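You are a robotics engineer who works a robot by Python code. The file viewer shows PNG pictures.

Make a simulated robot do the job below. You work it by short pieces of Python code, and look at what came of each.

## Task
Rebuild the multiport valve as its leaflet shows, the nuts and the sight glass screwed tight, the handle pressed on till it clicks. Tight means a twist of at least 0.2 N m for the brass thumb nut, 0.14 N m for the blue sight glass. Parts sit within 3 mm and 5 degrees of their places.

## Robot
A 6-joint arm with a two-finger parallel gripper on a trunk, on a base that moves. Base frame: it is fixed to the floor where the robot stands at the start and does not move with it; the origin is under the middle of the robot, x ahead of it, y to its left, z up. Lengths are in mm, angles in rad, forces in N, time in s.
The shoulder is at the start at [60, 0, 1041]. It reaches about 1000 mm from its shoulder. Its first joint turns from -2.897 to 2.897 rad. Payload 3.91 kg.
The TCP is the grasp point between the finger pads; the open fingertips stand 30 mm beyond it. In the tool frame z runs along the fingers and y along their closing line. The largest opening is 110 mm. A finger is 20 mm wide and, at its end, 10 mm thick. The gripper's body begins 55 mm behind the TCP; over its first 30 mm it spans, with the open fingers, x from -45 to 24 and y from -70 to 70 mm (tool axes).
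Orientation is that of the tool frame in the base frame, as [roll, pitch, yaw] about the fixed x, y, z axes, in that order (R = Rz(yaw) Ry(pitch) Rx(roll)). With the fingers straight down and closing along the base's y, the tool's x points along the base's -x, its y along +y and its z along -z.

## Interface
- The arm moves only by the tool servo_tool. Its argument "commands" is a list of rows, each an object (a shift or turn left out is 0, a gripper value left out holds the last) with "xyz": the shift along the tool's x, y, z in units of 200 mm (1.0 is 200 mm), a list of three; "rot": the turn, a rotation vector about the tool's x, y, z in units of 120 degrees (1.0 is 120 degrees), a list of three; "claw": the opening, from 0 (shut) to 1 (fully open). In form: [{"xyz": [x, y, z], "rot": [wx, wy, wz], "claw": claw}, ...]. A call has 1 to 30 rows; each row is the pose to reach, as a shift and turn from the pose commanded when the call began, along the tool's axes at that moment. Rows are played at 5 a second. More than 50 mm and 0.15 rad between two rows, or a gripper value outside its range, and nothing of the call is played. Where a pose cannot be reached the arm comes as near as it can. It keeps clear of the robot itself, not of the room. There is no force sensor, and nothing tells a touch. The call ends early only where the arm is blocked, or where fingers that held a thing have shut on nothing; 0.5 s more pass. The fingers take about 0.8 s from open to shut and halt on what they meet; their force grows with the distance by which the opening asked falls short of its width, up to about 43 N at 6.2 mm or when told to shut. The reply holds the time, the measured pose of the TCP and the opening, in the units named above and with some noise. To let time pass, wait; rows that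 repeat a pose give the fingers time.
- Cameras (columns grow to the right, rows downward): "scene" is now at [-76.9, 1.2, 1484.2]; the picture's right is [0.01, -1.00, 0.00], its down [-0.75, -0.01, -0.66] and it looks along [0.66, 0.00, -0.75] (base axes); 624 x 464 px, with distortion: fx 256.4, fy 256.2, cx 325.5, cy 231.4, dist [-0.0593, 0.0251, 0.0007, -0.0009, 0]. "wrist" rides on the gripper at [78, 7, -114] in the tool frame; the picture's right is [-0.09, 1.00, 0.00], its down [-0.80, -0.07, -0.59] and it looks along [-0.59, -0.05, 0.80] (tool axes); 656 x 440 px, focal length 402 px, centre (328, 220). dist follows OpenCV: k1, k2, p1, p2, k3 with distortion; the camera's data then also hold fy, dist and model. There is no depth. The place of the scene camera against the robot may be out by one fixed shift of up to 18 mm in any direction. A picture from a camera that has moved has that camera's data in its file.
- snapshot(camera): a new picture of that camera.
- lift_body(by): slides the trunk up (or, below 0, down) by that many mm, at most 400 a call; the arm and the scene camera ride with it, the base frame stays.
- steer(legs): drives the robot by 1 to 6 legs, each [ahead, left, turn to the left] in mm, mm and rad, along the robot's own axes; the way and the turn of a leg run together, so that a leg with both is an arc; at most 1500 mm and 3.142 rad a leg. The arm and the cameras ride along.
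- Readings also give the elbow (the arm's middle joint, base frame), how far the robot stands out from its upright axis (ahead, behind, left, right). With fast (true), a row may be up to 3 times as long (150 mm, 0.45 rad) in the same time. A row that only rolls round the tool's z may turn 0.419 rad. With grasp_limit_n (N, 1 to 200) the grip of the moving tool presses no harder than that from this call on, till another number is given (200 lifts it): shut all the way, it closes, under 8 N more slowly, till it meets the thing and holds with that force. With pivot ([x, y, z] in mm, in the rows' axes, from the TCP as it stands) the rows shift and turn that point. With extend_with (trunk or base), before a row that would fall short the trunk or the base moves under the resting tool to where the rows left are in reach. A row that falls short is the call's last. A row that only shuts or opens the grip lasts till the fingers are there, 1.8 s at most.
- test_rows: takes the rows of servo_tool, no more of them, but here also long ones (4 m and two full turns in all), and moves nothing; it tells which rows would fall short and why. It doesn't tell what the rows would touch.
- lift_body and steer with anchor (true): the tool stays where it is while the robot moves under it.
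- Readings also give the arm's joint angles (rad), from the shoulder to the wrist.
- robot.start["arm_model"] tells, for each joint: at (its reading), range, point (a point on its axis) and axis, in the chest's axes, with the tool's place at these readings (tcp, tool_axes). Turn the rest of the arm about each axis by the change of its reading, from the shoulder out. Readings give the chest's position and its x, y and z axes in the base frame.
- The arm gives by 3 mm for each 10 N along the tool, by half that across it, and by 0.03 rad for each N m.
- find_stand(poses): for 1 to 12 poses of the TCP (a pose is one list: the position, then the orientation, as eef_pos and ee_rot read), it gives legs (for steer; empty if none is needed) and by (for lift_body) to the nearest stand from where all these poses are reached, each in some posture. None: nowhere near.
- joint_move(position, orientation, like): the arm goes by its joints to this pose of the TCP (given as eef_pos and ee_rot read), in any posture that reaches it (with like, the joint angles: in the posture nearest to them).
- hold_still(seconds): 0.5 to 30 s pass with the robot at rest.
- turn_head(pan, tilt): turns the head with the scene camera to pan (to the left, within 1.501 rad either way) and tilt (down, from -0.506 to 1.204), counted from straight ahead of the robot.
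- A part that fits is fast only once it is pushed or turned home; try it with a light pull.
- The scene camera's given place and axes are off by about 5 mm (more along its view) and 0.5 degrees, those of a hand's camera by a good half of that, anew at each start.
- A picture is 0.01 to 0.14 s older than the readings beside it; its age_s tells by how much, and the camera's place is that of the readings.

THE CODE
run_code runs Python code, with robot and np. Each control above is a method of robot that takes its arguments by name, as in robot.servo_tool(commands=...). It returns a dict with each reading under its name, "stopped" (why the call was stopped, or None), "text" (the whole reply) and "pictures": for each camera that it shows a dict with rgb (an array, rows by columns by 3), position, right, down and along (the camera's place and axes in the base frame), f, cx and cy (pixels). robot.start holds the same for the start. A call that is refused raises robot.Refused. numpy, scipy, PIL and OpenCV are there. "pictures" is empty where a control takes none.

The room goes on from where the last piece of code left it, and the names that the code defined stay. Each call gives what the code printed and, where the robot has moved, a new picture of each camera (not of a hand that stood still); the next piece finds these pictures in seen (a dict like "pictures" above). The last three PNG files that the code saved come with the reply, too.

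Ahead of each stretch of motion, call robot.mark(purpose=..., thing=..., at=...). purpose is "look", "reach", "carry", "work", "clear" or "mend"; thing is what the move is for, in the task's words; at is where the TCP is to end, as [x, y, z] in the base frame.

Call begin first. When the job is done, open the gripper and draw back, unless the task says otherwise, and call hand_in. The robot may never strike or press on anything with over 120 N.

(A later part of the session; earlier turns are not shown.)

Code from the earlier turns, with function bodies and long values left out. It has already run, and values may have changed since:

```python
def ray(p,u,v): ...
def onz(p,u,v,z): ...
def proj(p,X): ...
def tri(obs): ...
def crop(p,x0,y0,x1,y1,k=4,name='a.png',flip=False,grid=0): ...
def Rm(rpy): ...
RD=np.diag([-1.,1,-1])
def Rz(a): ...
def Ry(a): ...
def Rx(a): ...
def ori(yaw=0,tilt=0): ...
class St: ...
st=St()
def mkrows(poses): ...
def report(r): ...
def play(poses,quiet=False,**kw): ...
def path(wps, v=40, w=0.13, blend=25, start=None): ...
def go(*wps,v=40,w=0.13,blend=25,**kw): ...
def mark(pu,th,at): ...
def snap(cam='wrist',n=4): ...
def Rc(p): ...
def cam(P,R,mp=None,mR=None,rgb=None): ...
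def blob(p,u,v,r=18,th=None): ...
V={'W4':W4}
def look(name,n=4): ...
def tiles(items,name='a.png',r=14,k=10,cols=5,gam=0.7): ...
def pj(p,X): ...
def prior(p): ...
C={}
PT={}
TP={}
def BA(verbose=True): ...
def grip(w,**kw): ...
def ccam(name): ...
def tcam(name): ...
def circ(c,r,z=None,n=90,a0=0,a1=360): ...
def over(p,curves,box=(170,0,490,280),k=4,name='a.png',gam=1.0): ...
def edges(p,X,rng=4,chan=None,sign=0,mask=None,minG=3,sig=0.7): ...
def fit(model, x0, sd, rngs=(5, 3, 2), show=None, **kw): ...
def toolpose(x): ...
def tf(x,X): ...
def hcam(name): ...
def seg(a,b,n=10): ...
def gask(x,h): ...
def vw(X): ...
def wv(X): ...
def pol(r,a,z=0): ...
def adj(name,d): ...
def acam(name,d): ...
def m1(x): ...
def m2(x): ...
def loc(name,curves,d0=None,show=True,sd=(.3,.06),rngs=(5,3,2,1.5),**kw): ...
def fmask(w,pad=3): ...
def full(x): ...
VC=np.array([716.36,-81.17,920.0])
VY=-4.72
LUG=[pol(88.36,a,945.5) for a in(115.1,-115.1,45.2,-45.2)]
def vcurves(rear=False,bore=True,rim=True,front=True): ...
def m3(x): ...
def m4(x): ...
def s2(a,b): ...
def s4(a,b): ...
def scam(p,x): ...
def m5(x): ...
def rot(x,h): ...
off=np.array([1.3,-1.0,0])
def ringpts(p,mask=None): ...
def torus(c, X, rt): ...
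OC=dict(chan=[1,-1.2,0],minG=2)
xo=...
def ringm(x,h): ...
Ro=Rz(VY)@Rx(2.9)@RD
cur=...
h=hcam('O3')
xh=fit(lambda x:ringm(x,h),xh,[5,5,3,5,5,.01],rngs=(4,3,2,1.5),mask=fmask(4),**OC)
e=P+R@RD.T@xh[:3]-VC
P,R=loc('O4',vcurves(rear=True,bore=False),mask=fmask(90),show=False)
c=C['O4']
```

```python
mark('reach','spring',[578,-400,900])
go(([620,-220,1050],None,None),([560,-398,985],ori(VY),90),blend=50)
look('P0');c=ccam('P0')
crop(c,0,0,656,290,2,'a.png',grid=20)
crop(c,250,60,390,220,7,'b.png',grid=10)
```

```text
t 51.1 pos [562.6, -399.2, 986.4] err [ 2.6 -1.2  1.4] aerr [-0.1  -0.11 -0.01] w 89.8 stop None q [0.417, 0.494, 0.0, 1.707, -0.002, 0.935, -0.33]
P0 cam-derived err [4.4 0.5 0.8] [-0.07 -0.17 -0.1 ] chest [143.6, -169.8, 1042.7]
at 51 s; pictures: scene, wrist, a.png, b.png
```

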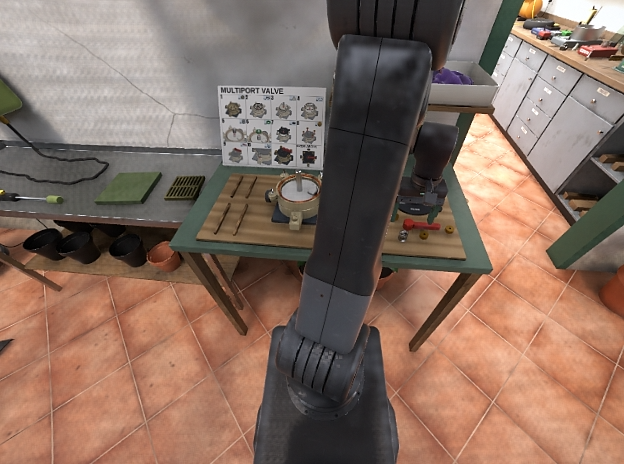

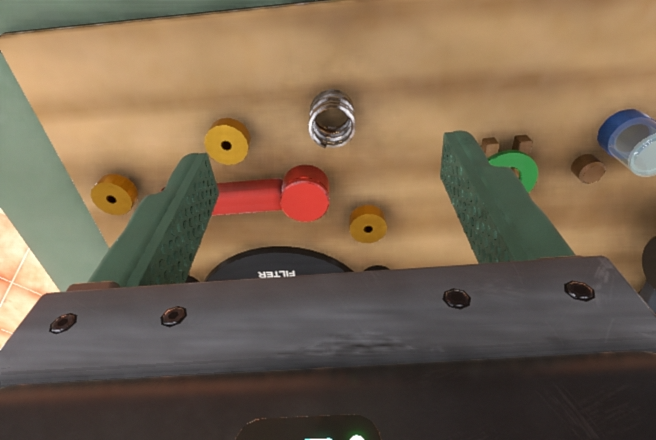

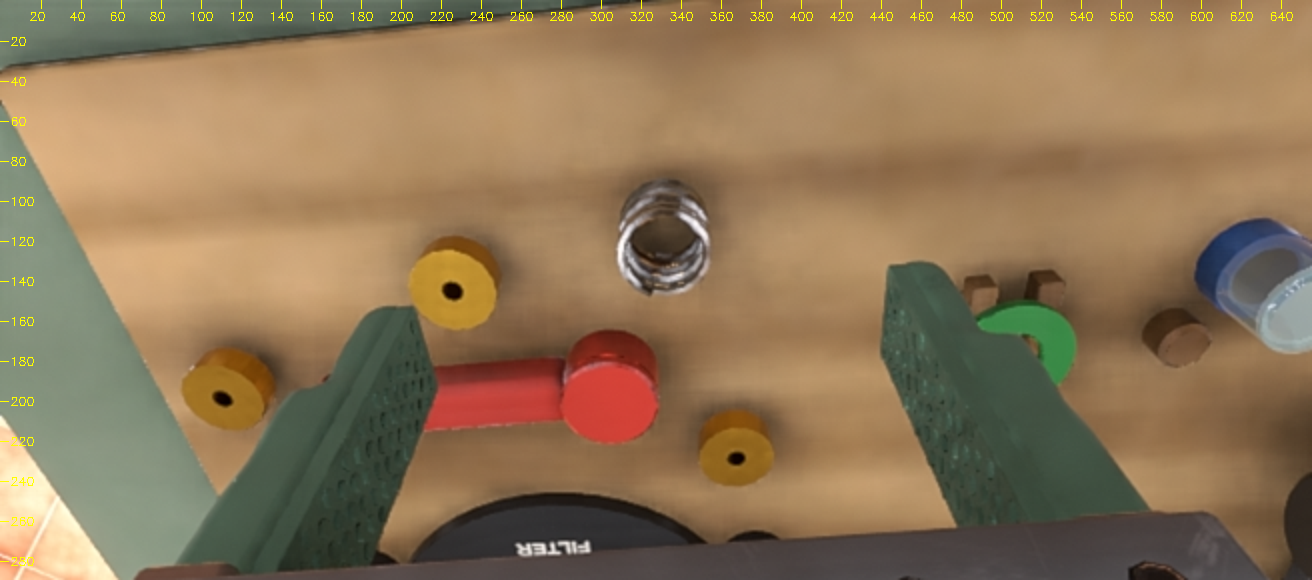

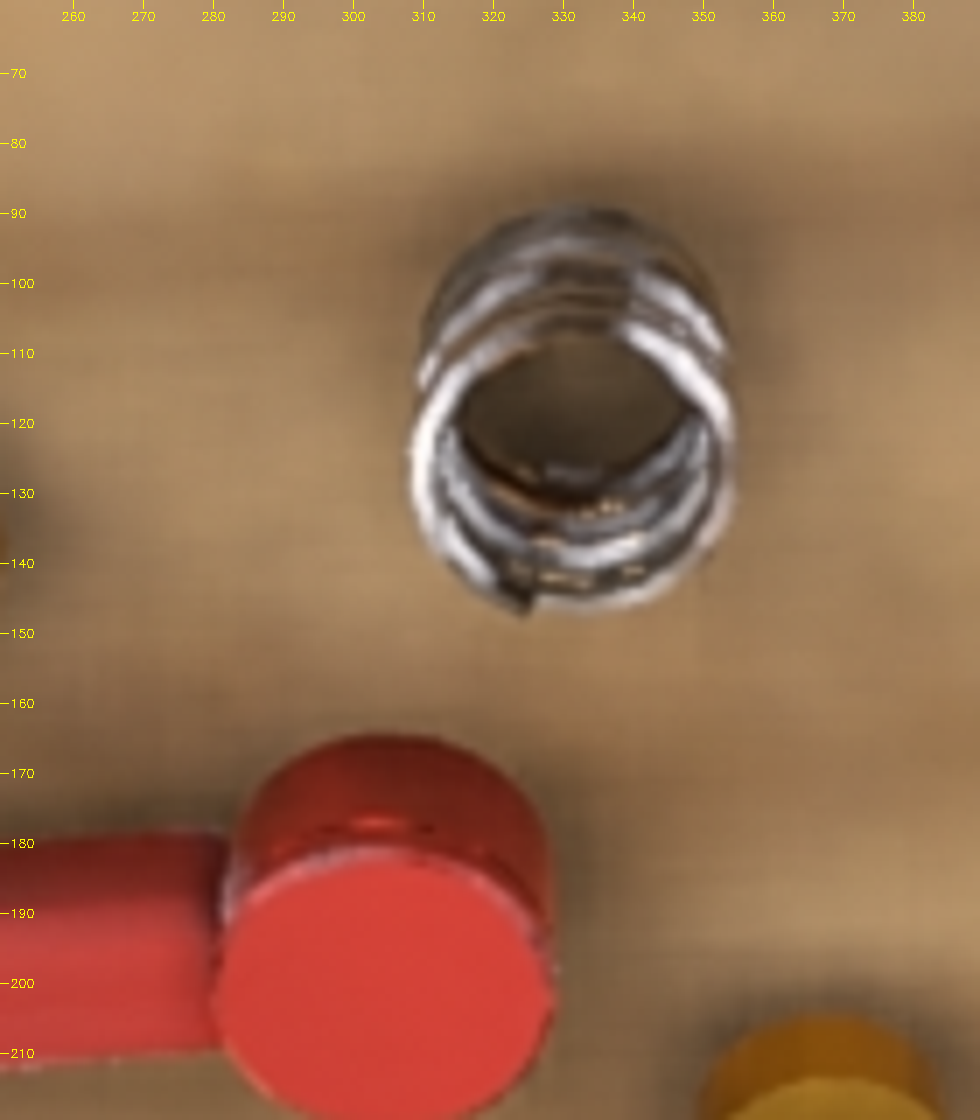

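```python
def cyl(c,xy,r,z0,z1,parts='bts',n=24):
    d=np.array(xy[:2])-c['position'][:2]; a=np.degrees(np.arctan2(d[1],d[0])); t=90+np.degrees(np.arcsin(min(1,r/np.linalg.norm(d)))); L=[]
    if 'b' in parts: L.append(circ(xy,r,z0,n,a+t+3,a+360-t-3))
    if 't' in parts: L.append(circ(xy,r,z1,n,a-t+3,a+t-3))
    if 'n' in parts: L.append(circ(xy,r,z1,n,a+t+10,a+360-t-10))
    if 's' in parts:
        for sg in(1,-1): q=pol(r,a+sg*t)+[xy[0],xy[1],0]; L.append(seg(q+[0,0,z0+2],q+[0,0,z1-2],6))
    return [(c,X) for X in L]
ZB=860
x0=onz(c,331.5,109,ZB)
xp=fit(lambda x:cyl(c,x,x[2],ZB+1,x[3]),[x0[0],x0[1],13,889],[3,3,2,5],rngs=(4,3,2))
L=[m[1] for m in cyl(c,xp,xp[2],ZB+1,xp[3])]
NUT={}
YC=dict(chan=[.5,.5,-1.2],minG=2)
for n,uv in[('B',(367.5,228.5)),('C',(226,145)),('D',(111,199))]:
    uv=blob(c,*uv,8); x0=onz(c,*uv,878)
    m=lambda x:[(*q,YC) for q in cyl(c,x,x[2],ZB,x[3])]+[(c,circ(x,x[4],x[3],16))]
    x=fit(m,[x0[0],x0[1],12.5,878,3],[3,3,2,5,1],rngs=(3,2,1.5),mask=fmask(90)); NUT[n]=x; L+=[q[1] for q in m(x)]
m=lambda x:sum([[(*q,YC) for q in cyl(C[w],x,x[2],x[5],x[3])]+[(C[w],circ(x,x[4],x[3],16))] for w in('W1','W4','G6','O4')],[])
NUT['A']=fit(m,[686.5,-286.5,12.5,878,3,860],[3,3,2,5,1,5],rngs=(3,2,1.5))
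x0=onz(c,304,201.5,885);RC=dict(chan=[1,-1.2,0],minG=2)
xhd=fit(lambda x:cyl(c,x,x[2],ZB,x[3]),[x0[0],x0[1],15,885],[3,3,2,5],rngs=(4,3,2),**RC);L+=[m[1] for m in cyl(c,xhd,xhd[2],ZB,xhd[3])]
over(c,L,(80,70,400,260),4)
```

```text
fit [ 576.74 -397.57   11.16  889.81] n 54 med 0.53
fit [ 660.93 -386.09   12.52  877.84    2.92] n 53 med 0.1
fit [ 585.64 -465.15   13.12  871.34    3.08] n 70 med 0.11
fit [ 606.93 -549.71   12.53  877.91    2.98] n 43 med 0.1
fit [ 687.19 -287.55   12.61  877.66    2.88  860.33] n 208 med 0.28
fit [ 628.63 -424.17   15.66  881.73] n 58 med 0.17
at 51 s; pictures: a.png
```

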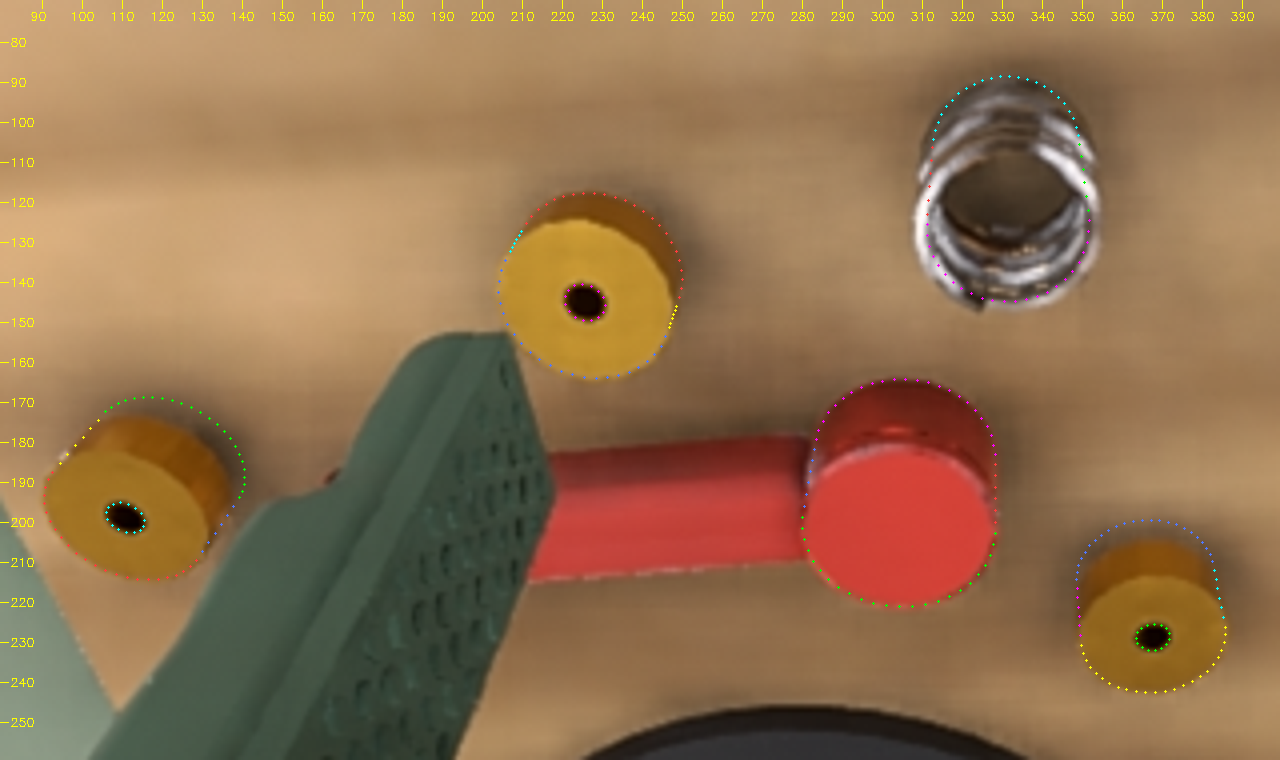

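```python
m=lambda x:sum([[(*q,YC) for q in cyl(C[w],x,x[2],x[5],x[3])]+[(C[w],circ(x,x[4],x[3],16))] for w in('W0','W1','W4','G6','O4')],[])
NUT['A']=x=fit(m,[687.2,-287.5,12.6,877.6,2.9,865],[3,3,2,5,1,5],rngs=(3,2,1.5))
over(C['G6'],[q[1] for q in cyl(C['G6'],x,x[2],x[5],x[3])],(0,80,80,150),8,'b.png')
print('peg',tri([(c,591.5,172.5),(C['W4'],82,41),(C['O4'],73,49)]))
print('board',tri([(C['W5'],458.7,255.5),(C['W1'],472,184)]), PT['bdFL'])
def m6(x): return sum([[(*q,dict(chan=[-1,0,1],minG=2)) for q in cyl(C[w],x,x[2],x[3],x[3]+8,'b')] for w in('W0','W1','P0')],[])
xsg=fit(m6,[622,-221,17,863],[3,3,2,5],rngs=(4,3,2))
def m7(x): return sum([[(*q,dict(chan=[-1,1,0],minG=2)) for q in cyl(C[w],x,x[2],x[3],x[4],'bt')] for w in('W0','W1','P0','O4','W4')],[])
xw=fit(m7,[637,-294,21,871,875],[3,3,2,5,5],rngs=(4,3,2),mask=fmask(90))
over(C['W1'],[q[1] for q in cyl(C['W1'],xw,xw[2],xw[3],xw[4])+cyl(C['W1'],xsg,xsg[2],xsg[3],894)],(20,30,150,130),8,'c.png')
over(c,[circ([576.8,-397.7],12.7,864),circ([576.8,-397.7],12.7,888),circ([576.8,-397.7],10.3,890)],(280,70,380,170),8)
```

```text
fit [ 687.31 -287.72   12.61  877.36    2.88  866.09] n 377 med 0.21
peg (array([ 643.15192879, -240.2831971 ,  874.35981761]), [0.25, 0.37, 0.12])
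board (array([918.33943734, 215.50142599, 853.61995243]), [0.06, 0.06]) [571.91231425 241.49464325 859.48442389]
fit [ 622.1  -220.97   13.53  861.59] n 72 med 0.29
fit [ 638.28 -294.94   19.76  871.68  875.24] n 160 med 0.37
at 51 s; pictures: b.png, c.png, a.png
```

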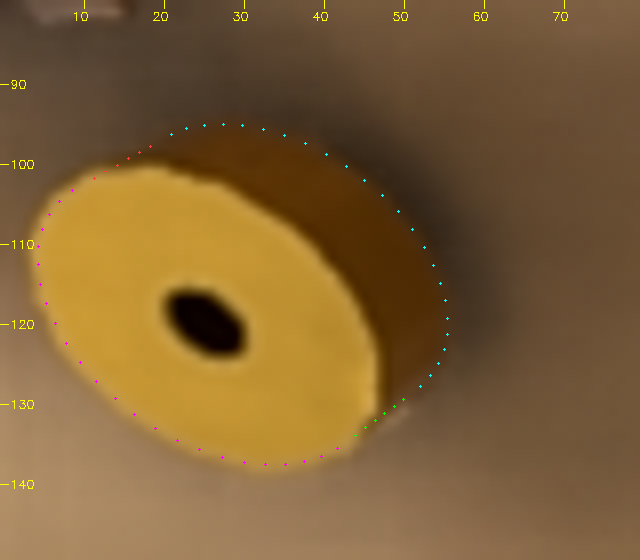

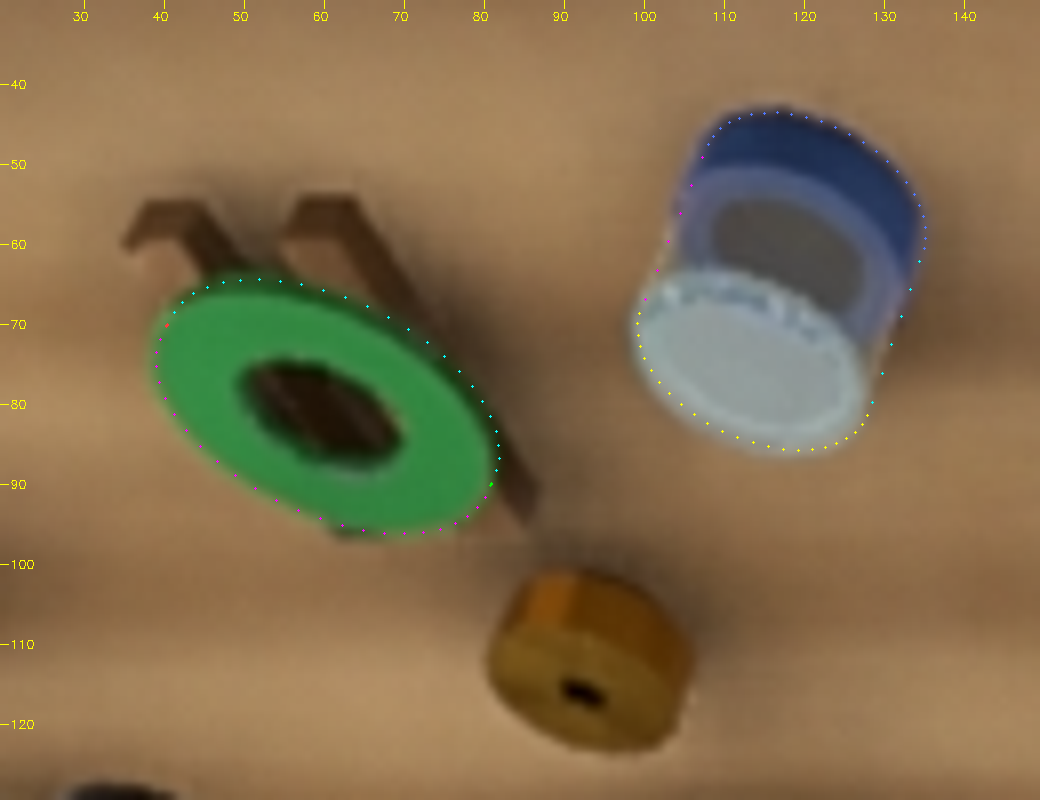

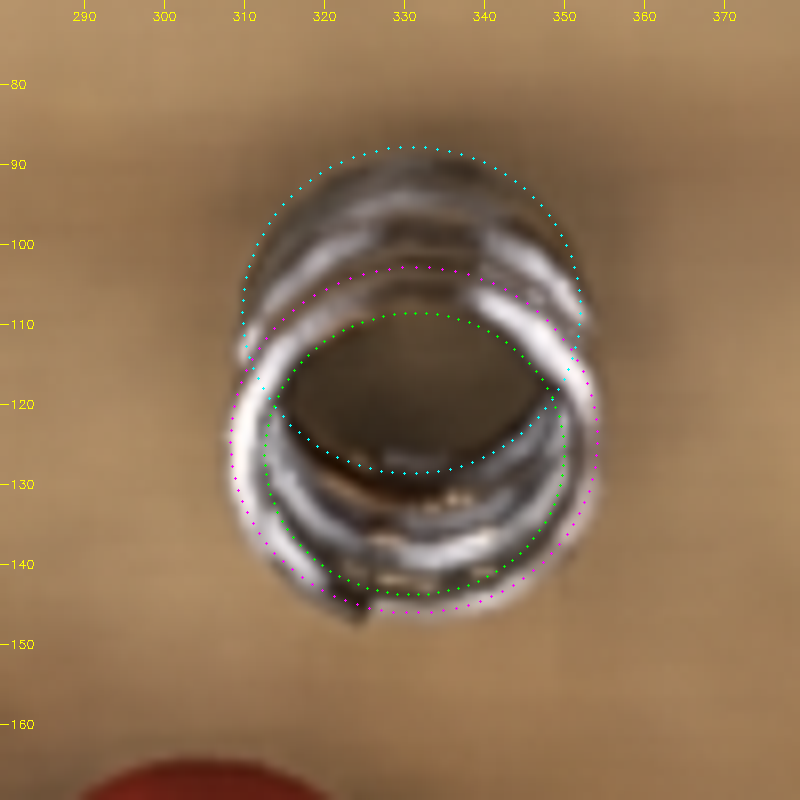

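```python
go(([574.5,-397.3,935],None,44),([574.5,-397.3,902],None,40,15),v=30,blend=12)
look('P1');c1=ccam('P1');print(TP['P1'][0])
over(c1,[circ([577.5,-397.7],12.7,863),circ([577.5,-397.7],12.7,888),circ([577.5,-397.7],10.3,890)],(250,100,400,250),7)
```

```text
t 52.7 pos [577.1, -397.9, 904.1] err [ 2.6 -0.6  2.1] aerr [-0.14  0.07 -0.07] w 48.0 stop None q [0.403, 0.67, 0.0, 1.735, -0.005, 0.733, -0.312]
P1 cam-derived err [ 0.9 -0.5  1.5] [-0.23  0.06 -0.04] chest [143.8, -169.9, 1042.7]
[ 576.26952387 -397.86253327  903.78417021]
at 53 s; pictures: scene, wrist, a.png
```

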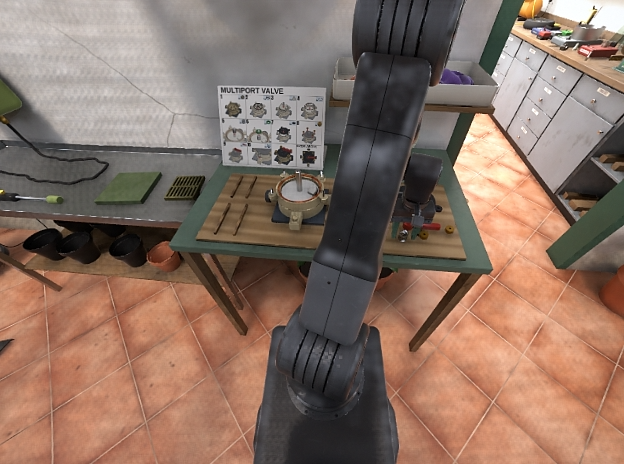

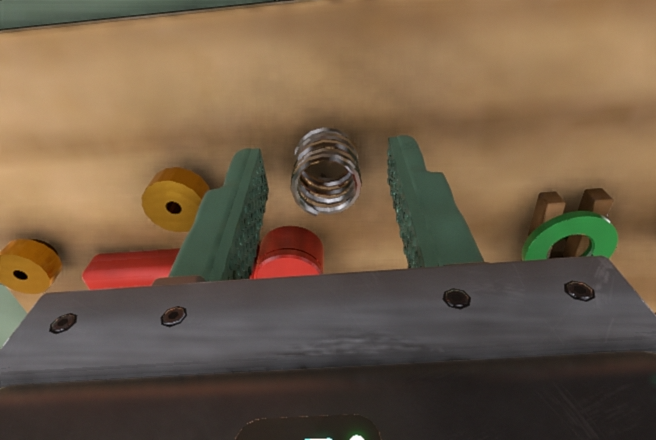

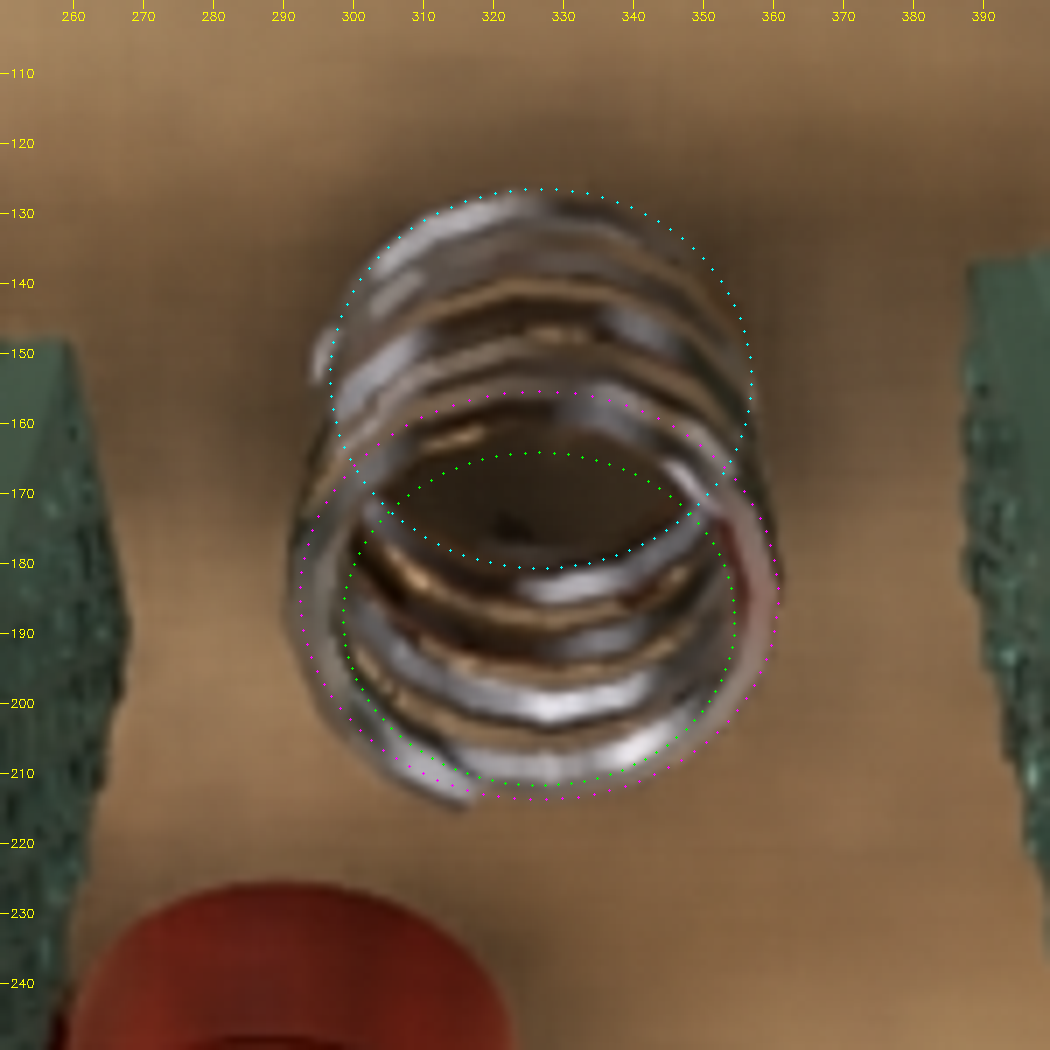

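```python
_path=path
def path(wps,v=40,w=0.13,blend=25,start=None):
    out=_path(wps,v,w,blend,start); c0=st.claw if start is None else start[2]
    cs=[]; cl=c0
    for _,_,c in out: cl=cl if c is None else c; cs.append(cl)
    res=[];last=c0
    for i,(P,R,_) in enumerate(out):
        c=cs[i]
        if abs(c-cs[-1])*110<5 and all(abs(q-cs[-1])*110<5 for q in cs[i:]) and c!=c0: c=cs[-1]
        if abs(c-last)*110>=4.5: res.append((P,R,c)); last=c
        else: res.append((P,R,None))
    return res
def stemm(c,x): return [(c,circ(x,x[3],None,40))]
xst=fit(lambda x:stemm(C['O4'],x)+stemm(C['O2'],x)+stemm(C['R3'],x),[716.4,-81.2,1011,7.3],[2,2,3,1],rngs=(3,2,1.5))
over(C['O4'],[circ(xst,xst[3]),circ(xst,8.9,xst[2]-2),circ(xst,8.9,934)],(270,120,370,250),7,'b.png')
grip(0,grasp_limit_n=15)
mark('carry','spring',[716,-81,976])
P=xst[:3]-Rz(VY)@[1,0,0]-[1.3,0,0]
go(([578,-392,960],None,None),([660,-190,1066],None,None),([P[0],P[1],1070],None,None),([P[0],P[1],1056],None,None,10),blend=30)
look('P2');h=hcam('P2');c=ccam('P2')
over(c,[circ(xst,xst[3]),circ(xst,8.9,xst[2]-2),circ(xst,8.9,934)],(250,60,400,250),6)
```

```text
fit [ 715.63  -80.7  1011.69    7.75] n 69 med 0.52
t 54.4 pos [576.2, -398.3, 902.8] err [ 1.7 -1.   0.8] aerr [ 0.04  0.05 -0.01] w 28.1 stop None q [0.405, 0.668, 0.0, 1.737, 0.0, 0.735, -0.319]
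t 58.1 pos [715.0, -80.8, 1055.1] err [ 1.7 -0.2 -0.9] aerr [ 0.04  0.05 -0.01] w 28.1 stop None q [-0.288, 0.576, 0.0, 1.333, 0.0, 1.23, 0.375]
P2 cam-derived err [ 2.1 -0.6 -0.7] [-0.07 -0.06 -0.1 ] chest [143.1, -167.1, 1041.4]
at 58 s; pictures: scene, wrist, b.png, a.png
```

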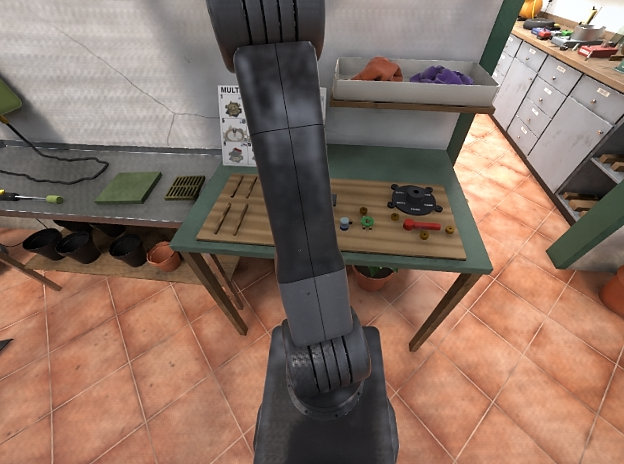

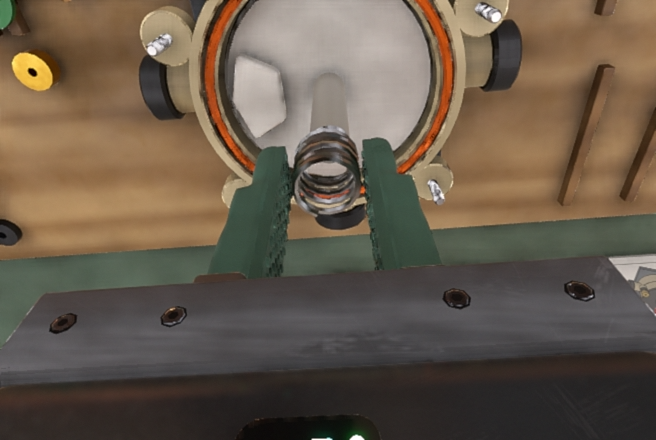

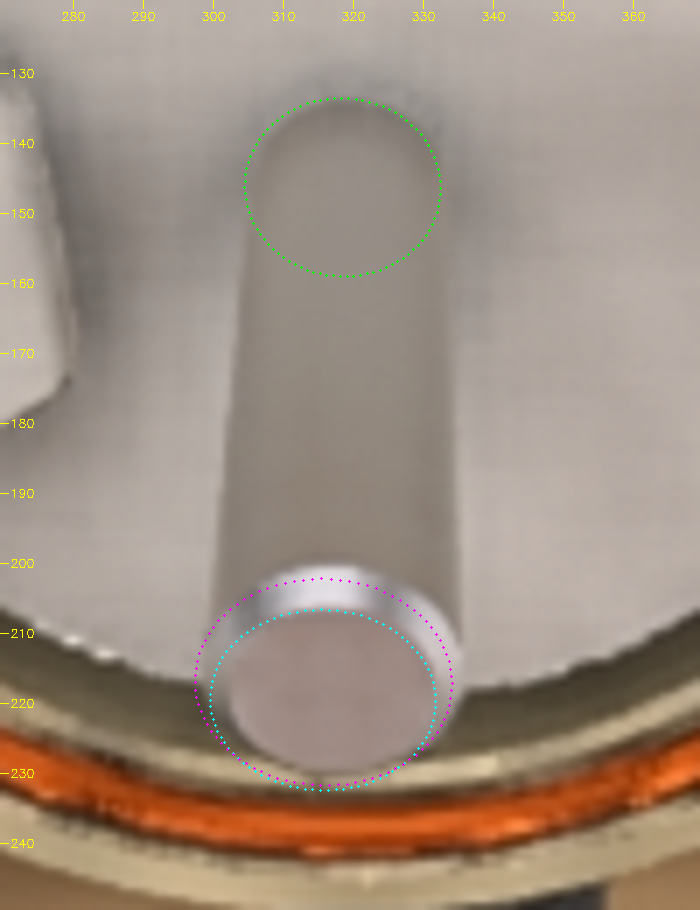

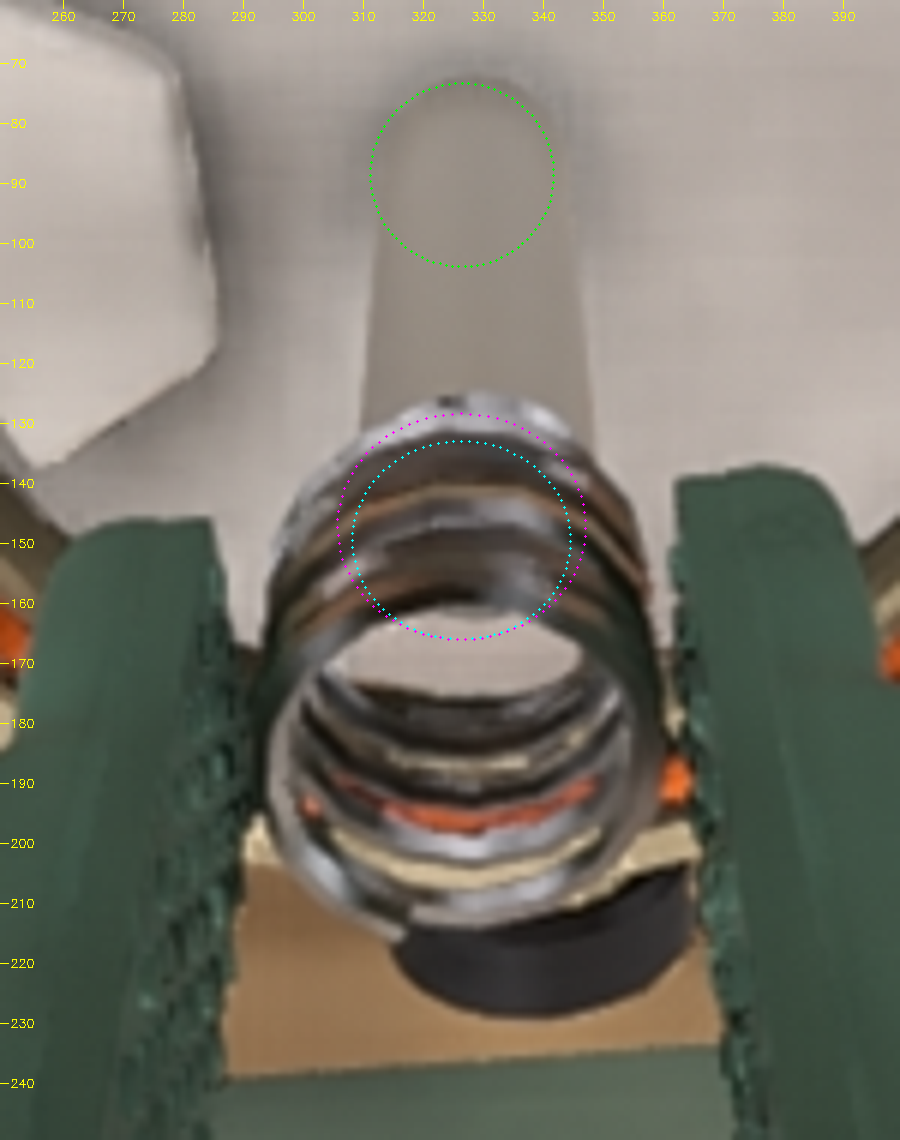

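```python
P,R=loc('P2',vcurves(rear=True,bore=False),mask=fmask(28),show=False,sd=(.5,.06))
def stem2(c,x,parts='ns'): return cyl(c,x,x[3],975,x[2],parts)
xst=fit(lambda x:stem2(C['O4'],x)+stem2(C['O2'],x)+[(C['O4'],circ(x,x[4],x[2]+2,30,100,260)),(C['O2'],circ(x,x[4],x[2]+2,30,60,220))],[715.6,-80.3,1009,8.9,7.2],[2,2,3,1,1],rngs=(3,2,1.5))
e=P+R@RD.T@[1,0,-40]-xst[:3];print(e)
over(C['P2'],[circ(xst,xst[3]),circ(xst,8.9,934),circ(P+R@RD.T@[1,0,-40],12.7),circ(P+R@RD.T@[1,0,-15],12.7)],(250,60,400,250),5,'b.png')
q=st.p[:2]-e[:2]
go(([*q,1053.5],None,None,3),([*q,1038],None,None),v=6)
look('P3')
P,R=loc('P3',vcurves(rear=True,bore=False),mask=fmask(28),show=False,sd=(.5,.06))
over(C['P3'],[circ(xst,xst[3]),circ(xst,8.9,934),circ(P+R@RD.T@[1,0,-40],12.7),circ(P+R@RD.T@[1,0,-15],12.7)],(250,60,400,250),5,'a.png')
```

```text
fit [-0.89 -0.67  0.57  0.   -0.59 -0.01] n 118 med 0.19
P2 true [ 714.34  -81.67 1055.77] minus cmd [ 1.01 -1.05 -0.23] [-0.02 -0.59 -0.07]
fit [ 713.66  -79.63 1011.19    8.73    7.07] n 120 med 0.16
[ 2.09168365 -2.13273448  4.59648485]
t 59.5 pos [712.7, -79.8, 1038.6] err [ 1.5 -1.3  0.6] aerr [ 0.04  0.05 -0.01] w 28.1 stop None q [-0.293, 0.592, 0.0, 1.363, 0.0, 1.185, 0.38]
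P3 cam-derived err [ 2.6 -0.7 -0.7] [-0.03  0.01  0.09] chest [143.1, -167.1, 1041.4]
fit [ 0.04 -0.5   0.36 -0.   -0.01 -0.01] n 124 med 0.2
P3 true [ 713.33  -79.98 1038.3 ] minus cmd [ 2.09 -1.49  0.3 ] [0.   0.02 0.03]
at 60 s; pictures: scene, wrist, b.png, a.png
```

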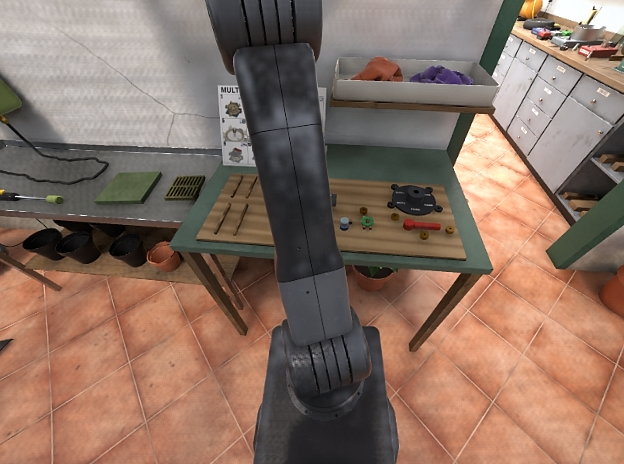

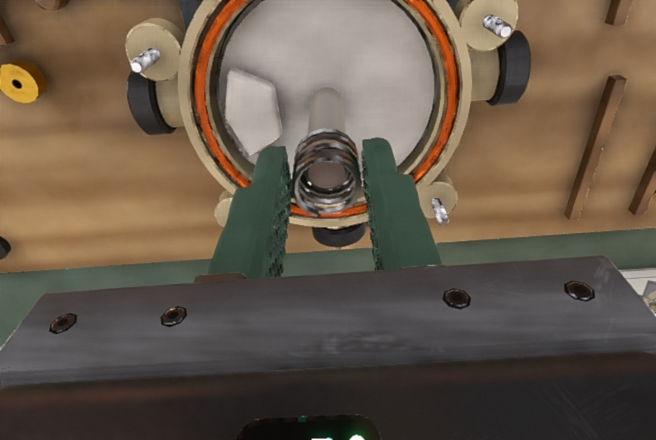

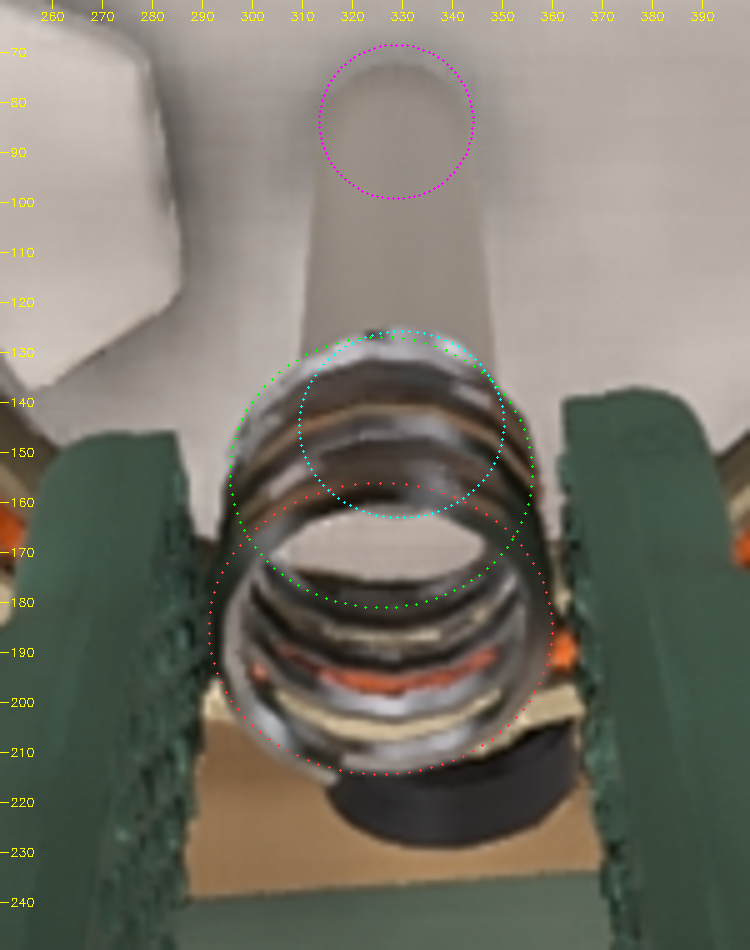

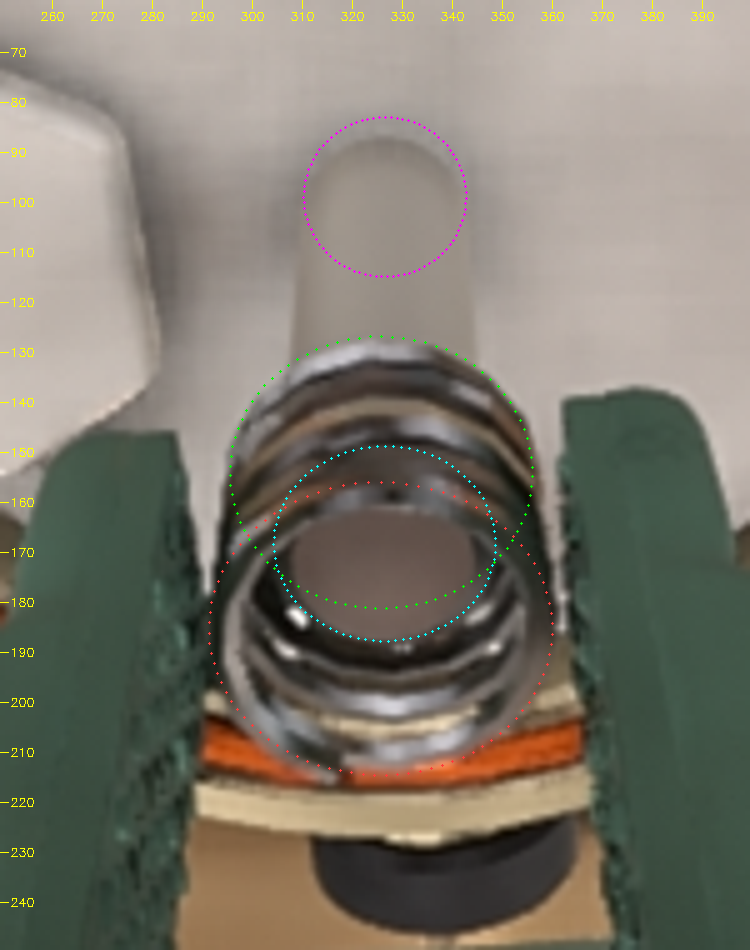

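```python
q=st.p[:2]+[1.4,-0.3]
go(([*q,1025],None,None),([*q,975],None,None),v=14)
look('P4')
mark('clear','spring',[*q,1055])
grip(35)
go(([*q,1052],None,None),quiet=True)
look('P5')
crop(V['P4'],180,20,480,280,3,'b.png');crop(V['P5'],180,0,480,260,3,'c.png')
mark('reach','green washer',[638,-295,899])
go(([700,-110,1060],None,None),([640,-280,975],None,60),([636,-294.5,922],None,None,25),blend=25)
look('A0');c=ccam('A0');print(TP['A0'][0])
GC=dict(chan=[-1,1,0],minG=2)
def wash(c,x): return [(*q,GC) for q in cyl(c,x,x[2],x[3],x[4],'bt')+cyl(c,x,x[5],x[3],x[4],'n')]
xw=fit(lambda x:sum([[(a,b,dict(o,mask=fmask(V[w]['w']))) for a,b,o in wash(C[w],x)] for w in('A0','P1','W1','W0')],[]),[*xw,10],[3,3,2,5,5,2],rngs=(5,3,2))
over(c,[m[1] for m in wash(c,xw)],(220,60,440,250),5)
```

```text
t 61.1 pos [714.1, -78.8, 977.2] err [ 1.5 -0.   2.2] aerr [ 0.03 -0.06 -0.01] w 28.1 stop None q [-0.295, 0.675, 0.0, 1.431, 0.0, 1.033, 0.382]
P4 cam-derived err [0.8 0.7 0.7] [-0.04 -0.13 -0.05] chest [142.9, -167.1, 1041.5]
t 62.1 pos [713.2, -79.6, 974.7] err [ 0.6 -0.8 -0.3] aerr [ 0.04  0.05 -0.01] w 35.0 stop None q [-0.295, 0.677, 0.0, 1.431, 0.0, 1.033, 0.382]
P5 cam-derived err [ 1.5 -1.   1.6] [ 0.06 -0.13 -0.  ] chest [143.1, -167.1, 1041.4]
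t 66.2 pos [637.4, -296.2, 923.4] err [ 1.4 -1.7  1.4] aerr [-0.27 -0.04  0.04] w 60.0 stop None q [0.143, 0.653, 0.0, 1.679, -0.005, 0.81, -0.054]
A0 cam-derived err [ 2.9 -2.5  1.2] [-0.17  0.05  0.01] chest [143.1, -169.8, 1040.9]
[ 638.13614157 -296.61353362  923.28359975]
fit [ 638.36 -295.43   19.68  872.    875.34    9.63] n 260 med 0.39
at 66 s; pictures: scene, wrist, b.png, c.png, a.png
```

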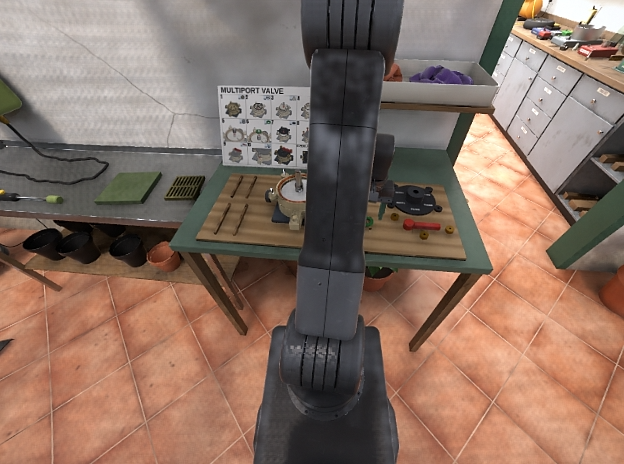

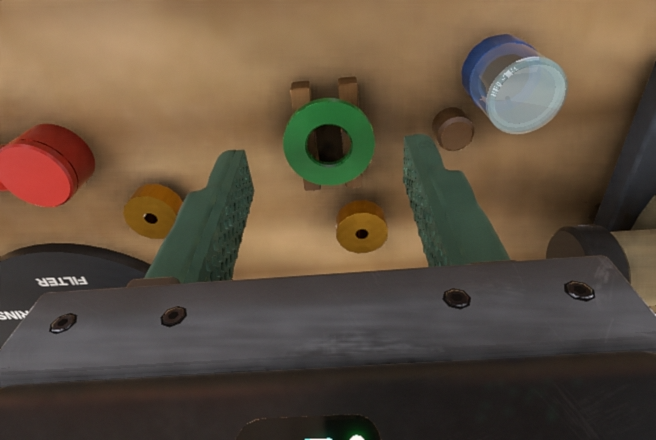

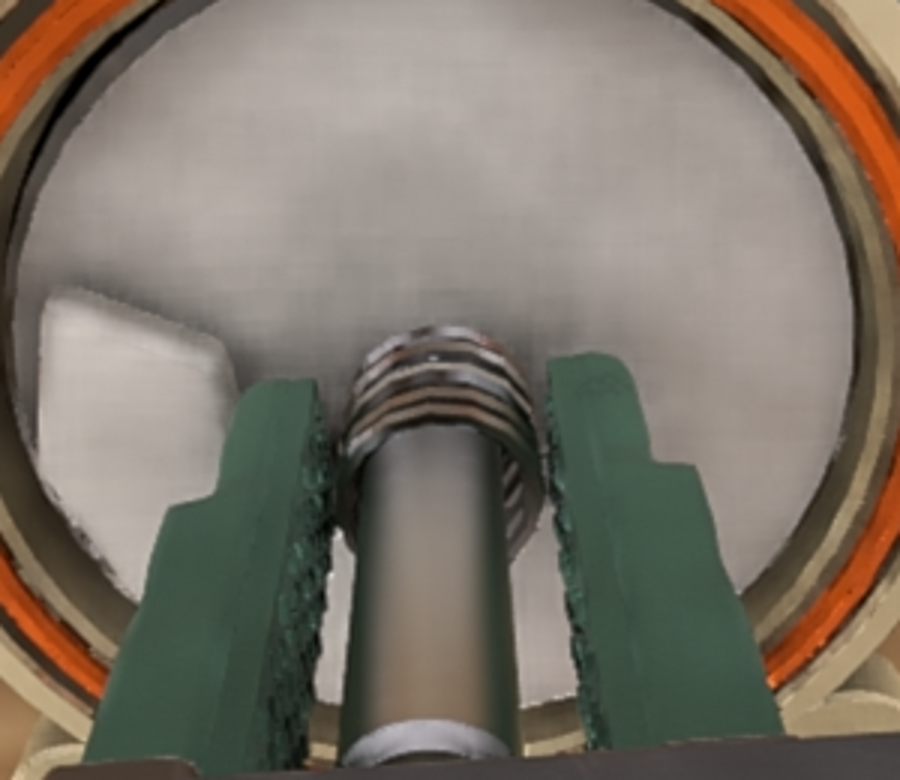

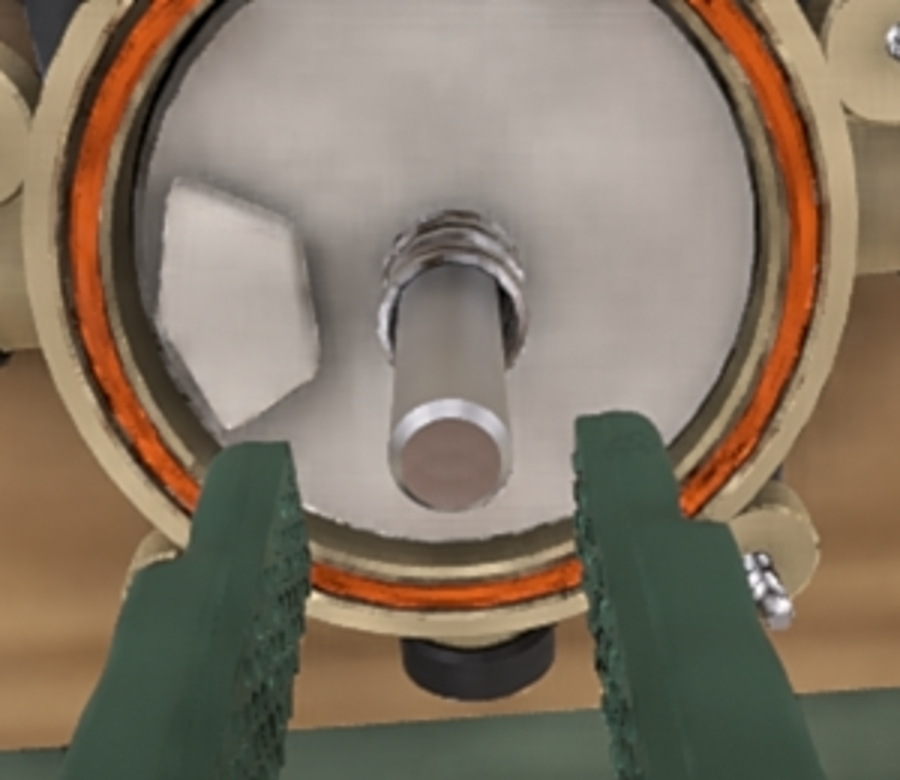

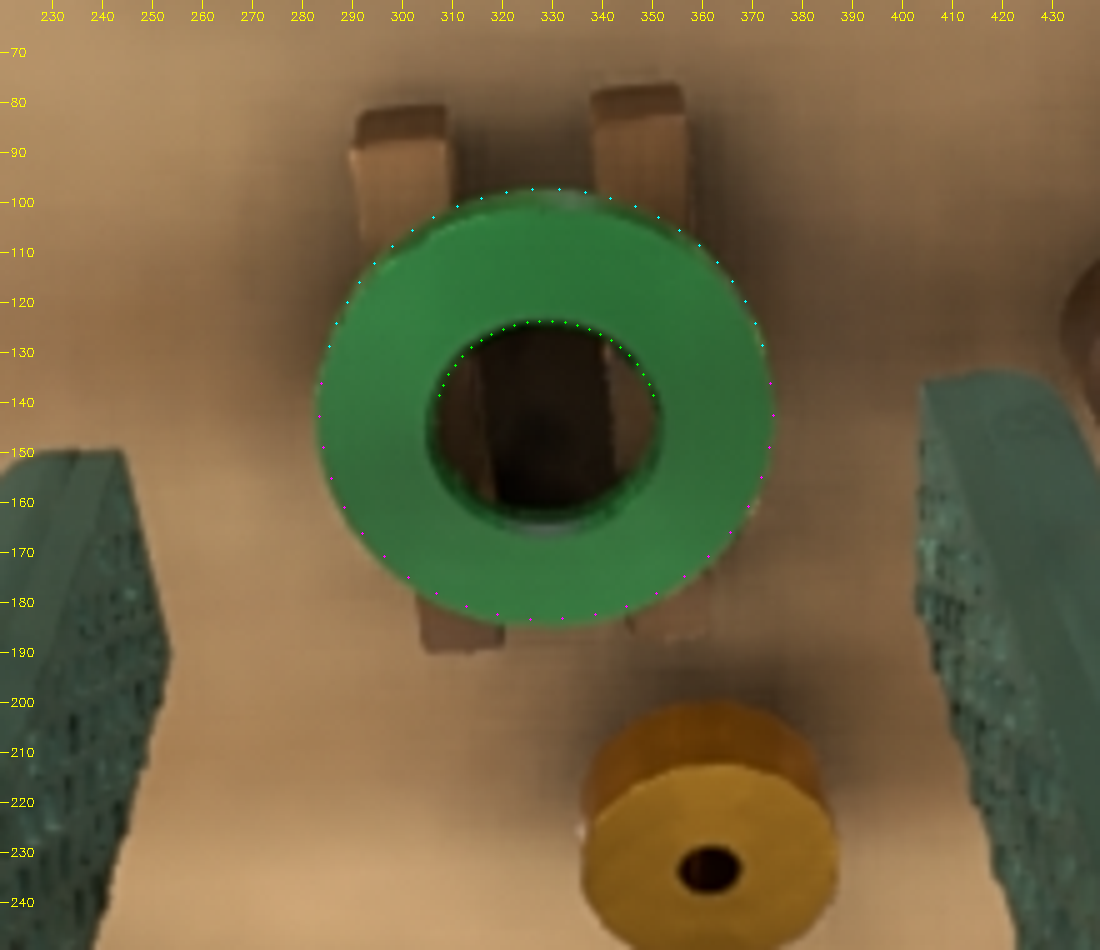

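```python
go(([636.6,-293.5,896],None,52),v=12)
grip(0,grasp_limit_n=15)
look('A1');h=hcam('A1')
def washh(h,x): return [(h,tf(x,circ([0,0,0],20,0,50,-110,110)),GC),(h,tf(x,circ([0,0,0],20,-4,30,115,245)),GC),(h,tf(x,circ([0,0,0],x[6],0,30,110,250)),GC)]
xa=fit(lambda x:washh(h,x),[0,0,875.5-prior(V['A1'])[0][2],0,0,0,9.8],[3,3,.7,1,1,.01,1],rngs=(5,3,2),mask=fmask(40))
# stem from the last view over the body
loc('P5',vcurves(rear=True,bore=False),mask=fmask(35),show=False,sd=(.5,.03))
def stem3(c,x): return cyl(c,x,x[3],975,x[2],'ns')+[(c,circ(x,x[4],x[2]+1.8,30,100,260))]
xst=fit(lambda x:stem3(C['P5'],x),[715.4,-80.3,1009.2,8.8,7.1],[2,2,.05,1,1],rngs=(4,2,1.5))
mark('carry','green washer',[716,-81,990])
P=xst[:3]-Rz(VY)@[xa[0],xa[1],0]-[1.6,-1.0,0]
go(([638,-290,960],None,None),([690,-140,1052],None,None),([P[0],P[1],1055],None,None),([P[0],P[1],1041],None,None,10),blend=25)
look('A2');h=hcam('A2')
xa=fit(lambda x:washh(h,x),xa,[3,3,.3,1,1,.01,1],rngs=(5,3,2),mask=fmask(40))
P,R=loc('A2',vcurves(rear=True,bore=False),mask=fmask(40),show=False,sd=(.5,.03))
e=P+R@RD.T@xa[:3]-xst[:3];print(e)
over(C['A2'],[circ(xst,xst[3]),circ(xst,xst[4],xst[2]+1.8),circ(e+xst[:3],9.8)],(250,50,400,230),6,'a.png')
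```

```text
t 67.3 pos [639.4, -296.2, 897.4] err [ 2.8 -2.7  1.4] aerr [-0.24  0.25  0.16] w 54.2 stop None q [0.141, 0.705, 0.0, 1.686, -0.005, 0.75, -0.051]
t 68.9 pos [639.2, -296.0, 897.2] err [ 2.6 -2.5  1.2] aerr [-0.2   0.13  0.16] w 39.2 stop None q [0.141, 0.705, 0.0, 1.688, -0.003, 0.749, -0.054]
A1 cam-derived err [ 2.8 -2.   1.5] [-0.13  0.01  0.07] chest [143.2, -169.8, 1040.9]
fit [ -0.02  -0.2  -22.04   4.8   -1.14  -0.    10.01] n 91 med 0.2
fit [-0.08 -0.95 -0.35 -0.   -0.    0.  ] n 123 med 0.19
P5 true [ 713.98  -81.15 1053.18] minus cmd [ 1.34 -2.37  1.18] [ 0.05 -0.04 -0.01]
fit [ 715.88  -79.62 1009.2     9.01    7.08] n 64 med 0.1
t 72.3 pos [714.4, -79.6, 1043.7] err [ 0.1 -1.2  2.7] aerr [-0.2   0.13  0.16] w 39.2 stop None q [-0.295, 0.592, 0.0, 1.351, -0.002, 1.199, 0.38]
A2 cam-derived err [ 0.5 -0.8  2.3] [-0.17  0.05  0.11] chest [142.8, -168.5, 1040.7]
fit [  0.13  -0.2  -22.1    4.58  -0.18  -0.    10.23] n 91 med 0.2
fit [-0.27  0.88 -0.62 -0.   -0.    0.  ] n 114 med 0.29
A2 true [ 714.33  -78.52 1042.87] minus cmd [ 0.01 -0.09  1.87] [-0.18  0.09  0.14]
[-1.46490088  0.82375575 11.56636031]
at 72 s; pictures: scene, wrist, a.png
```

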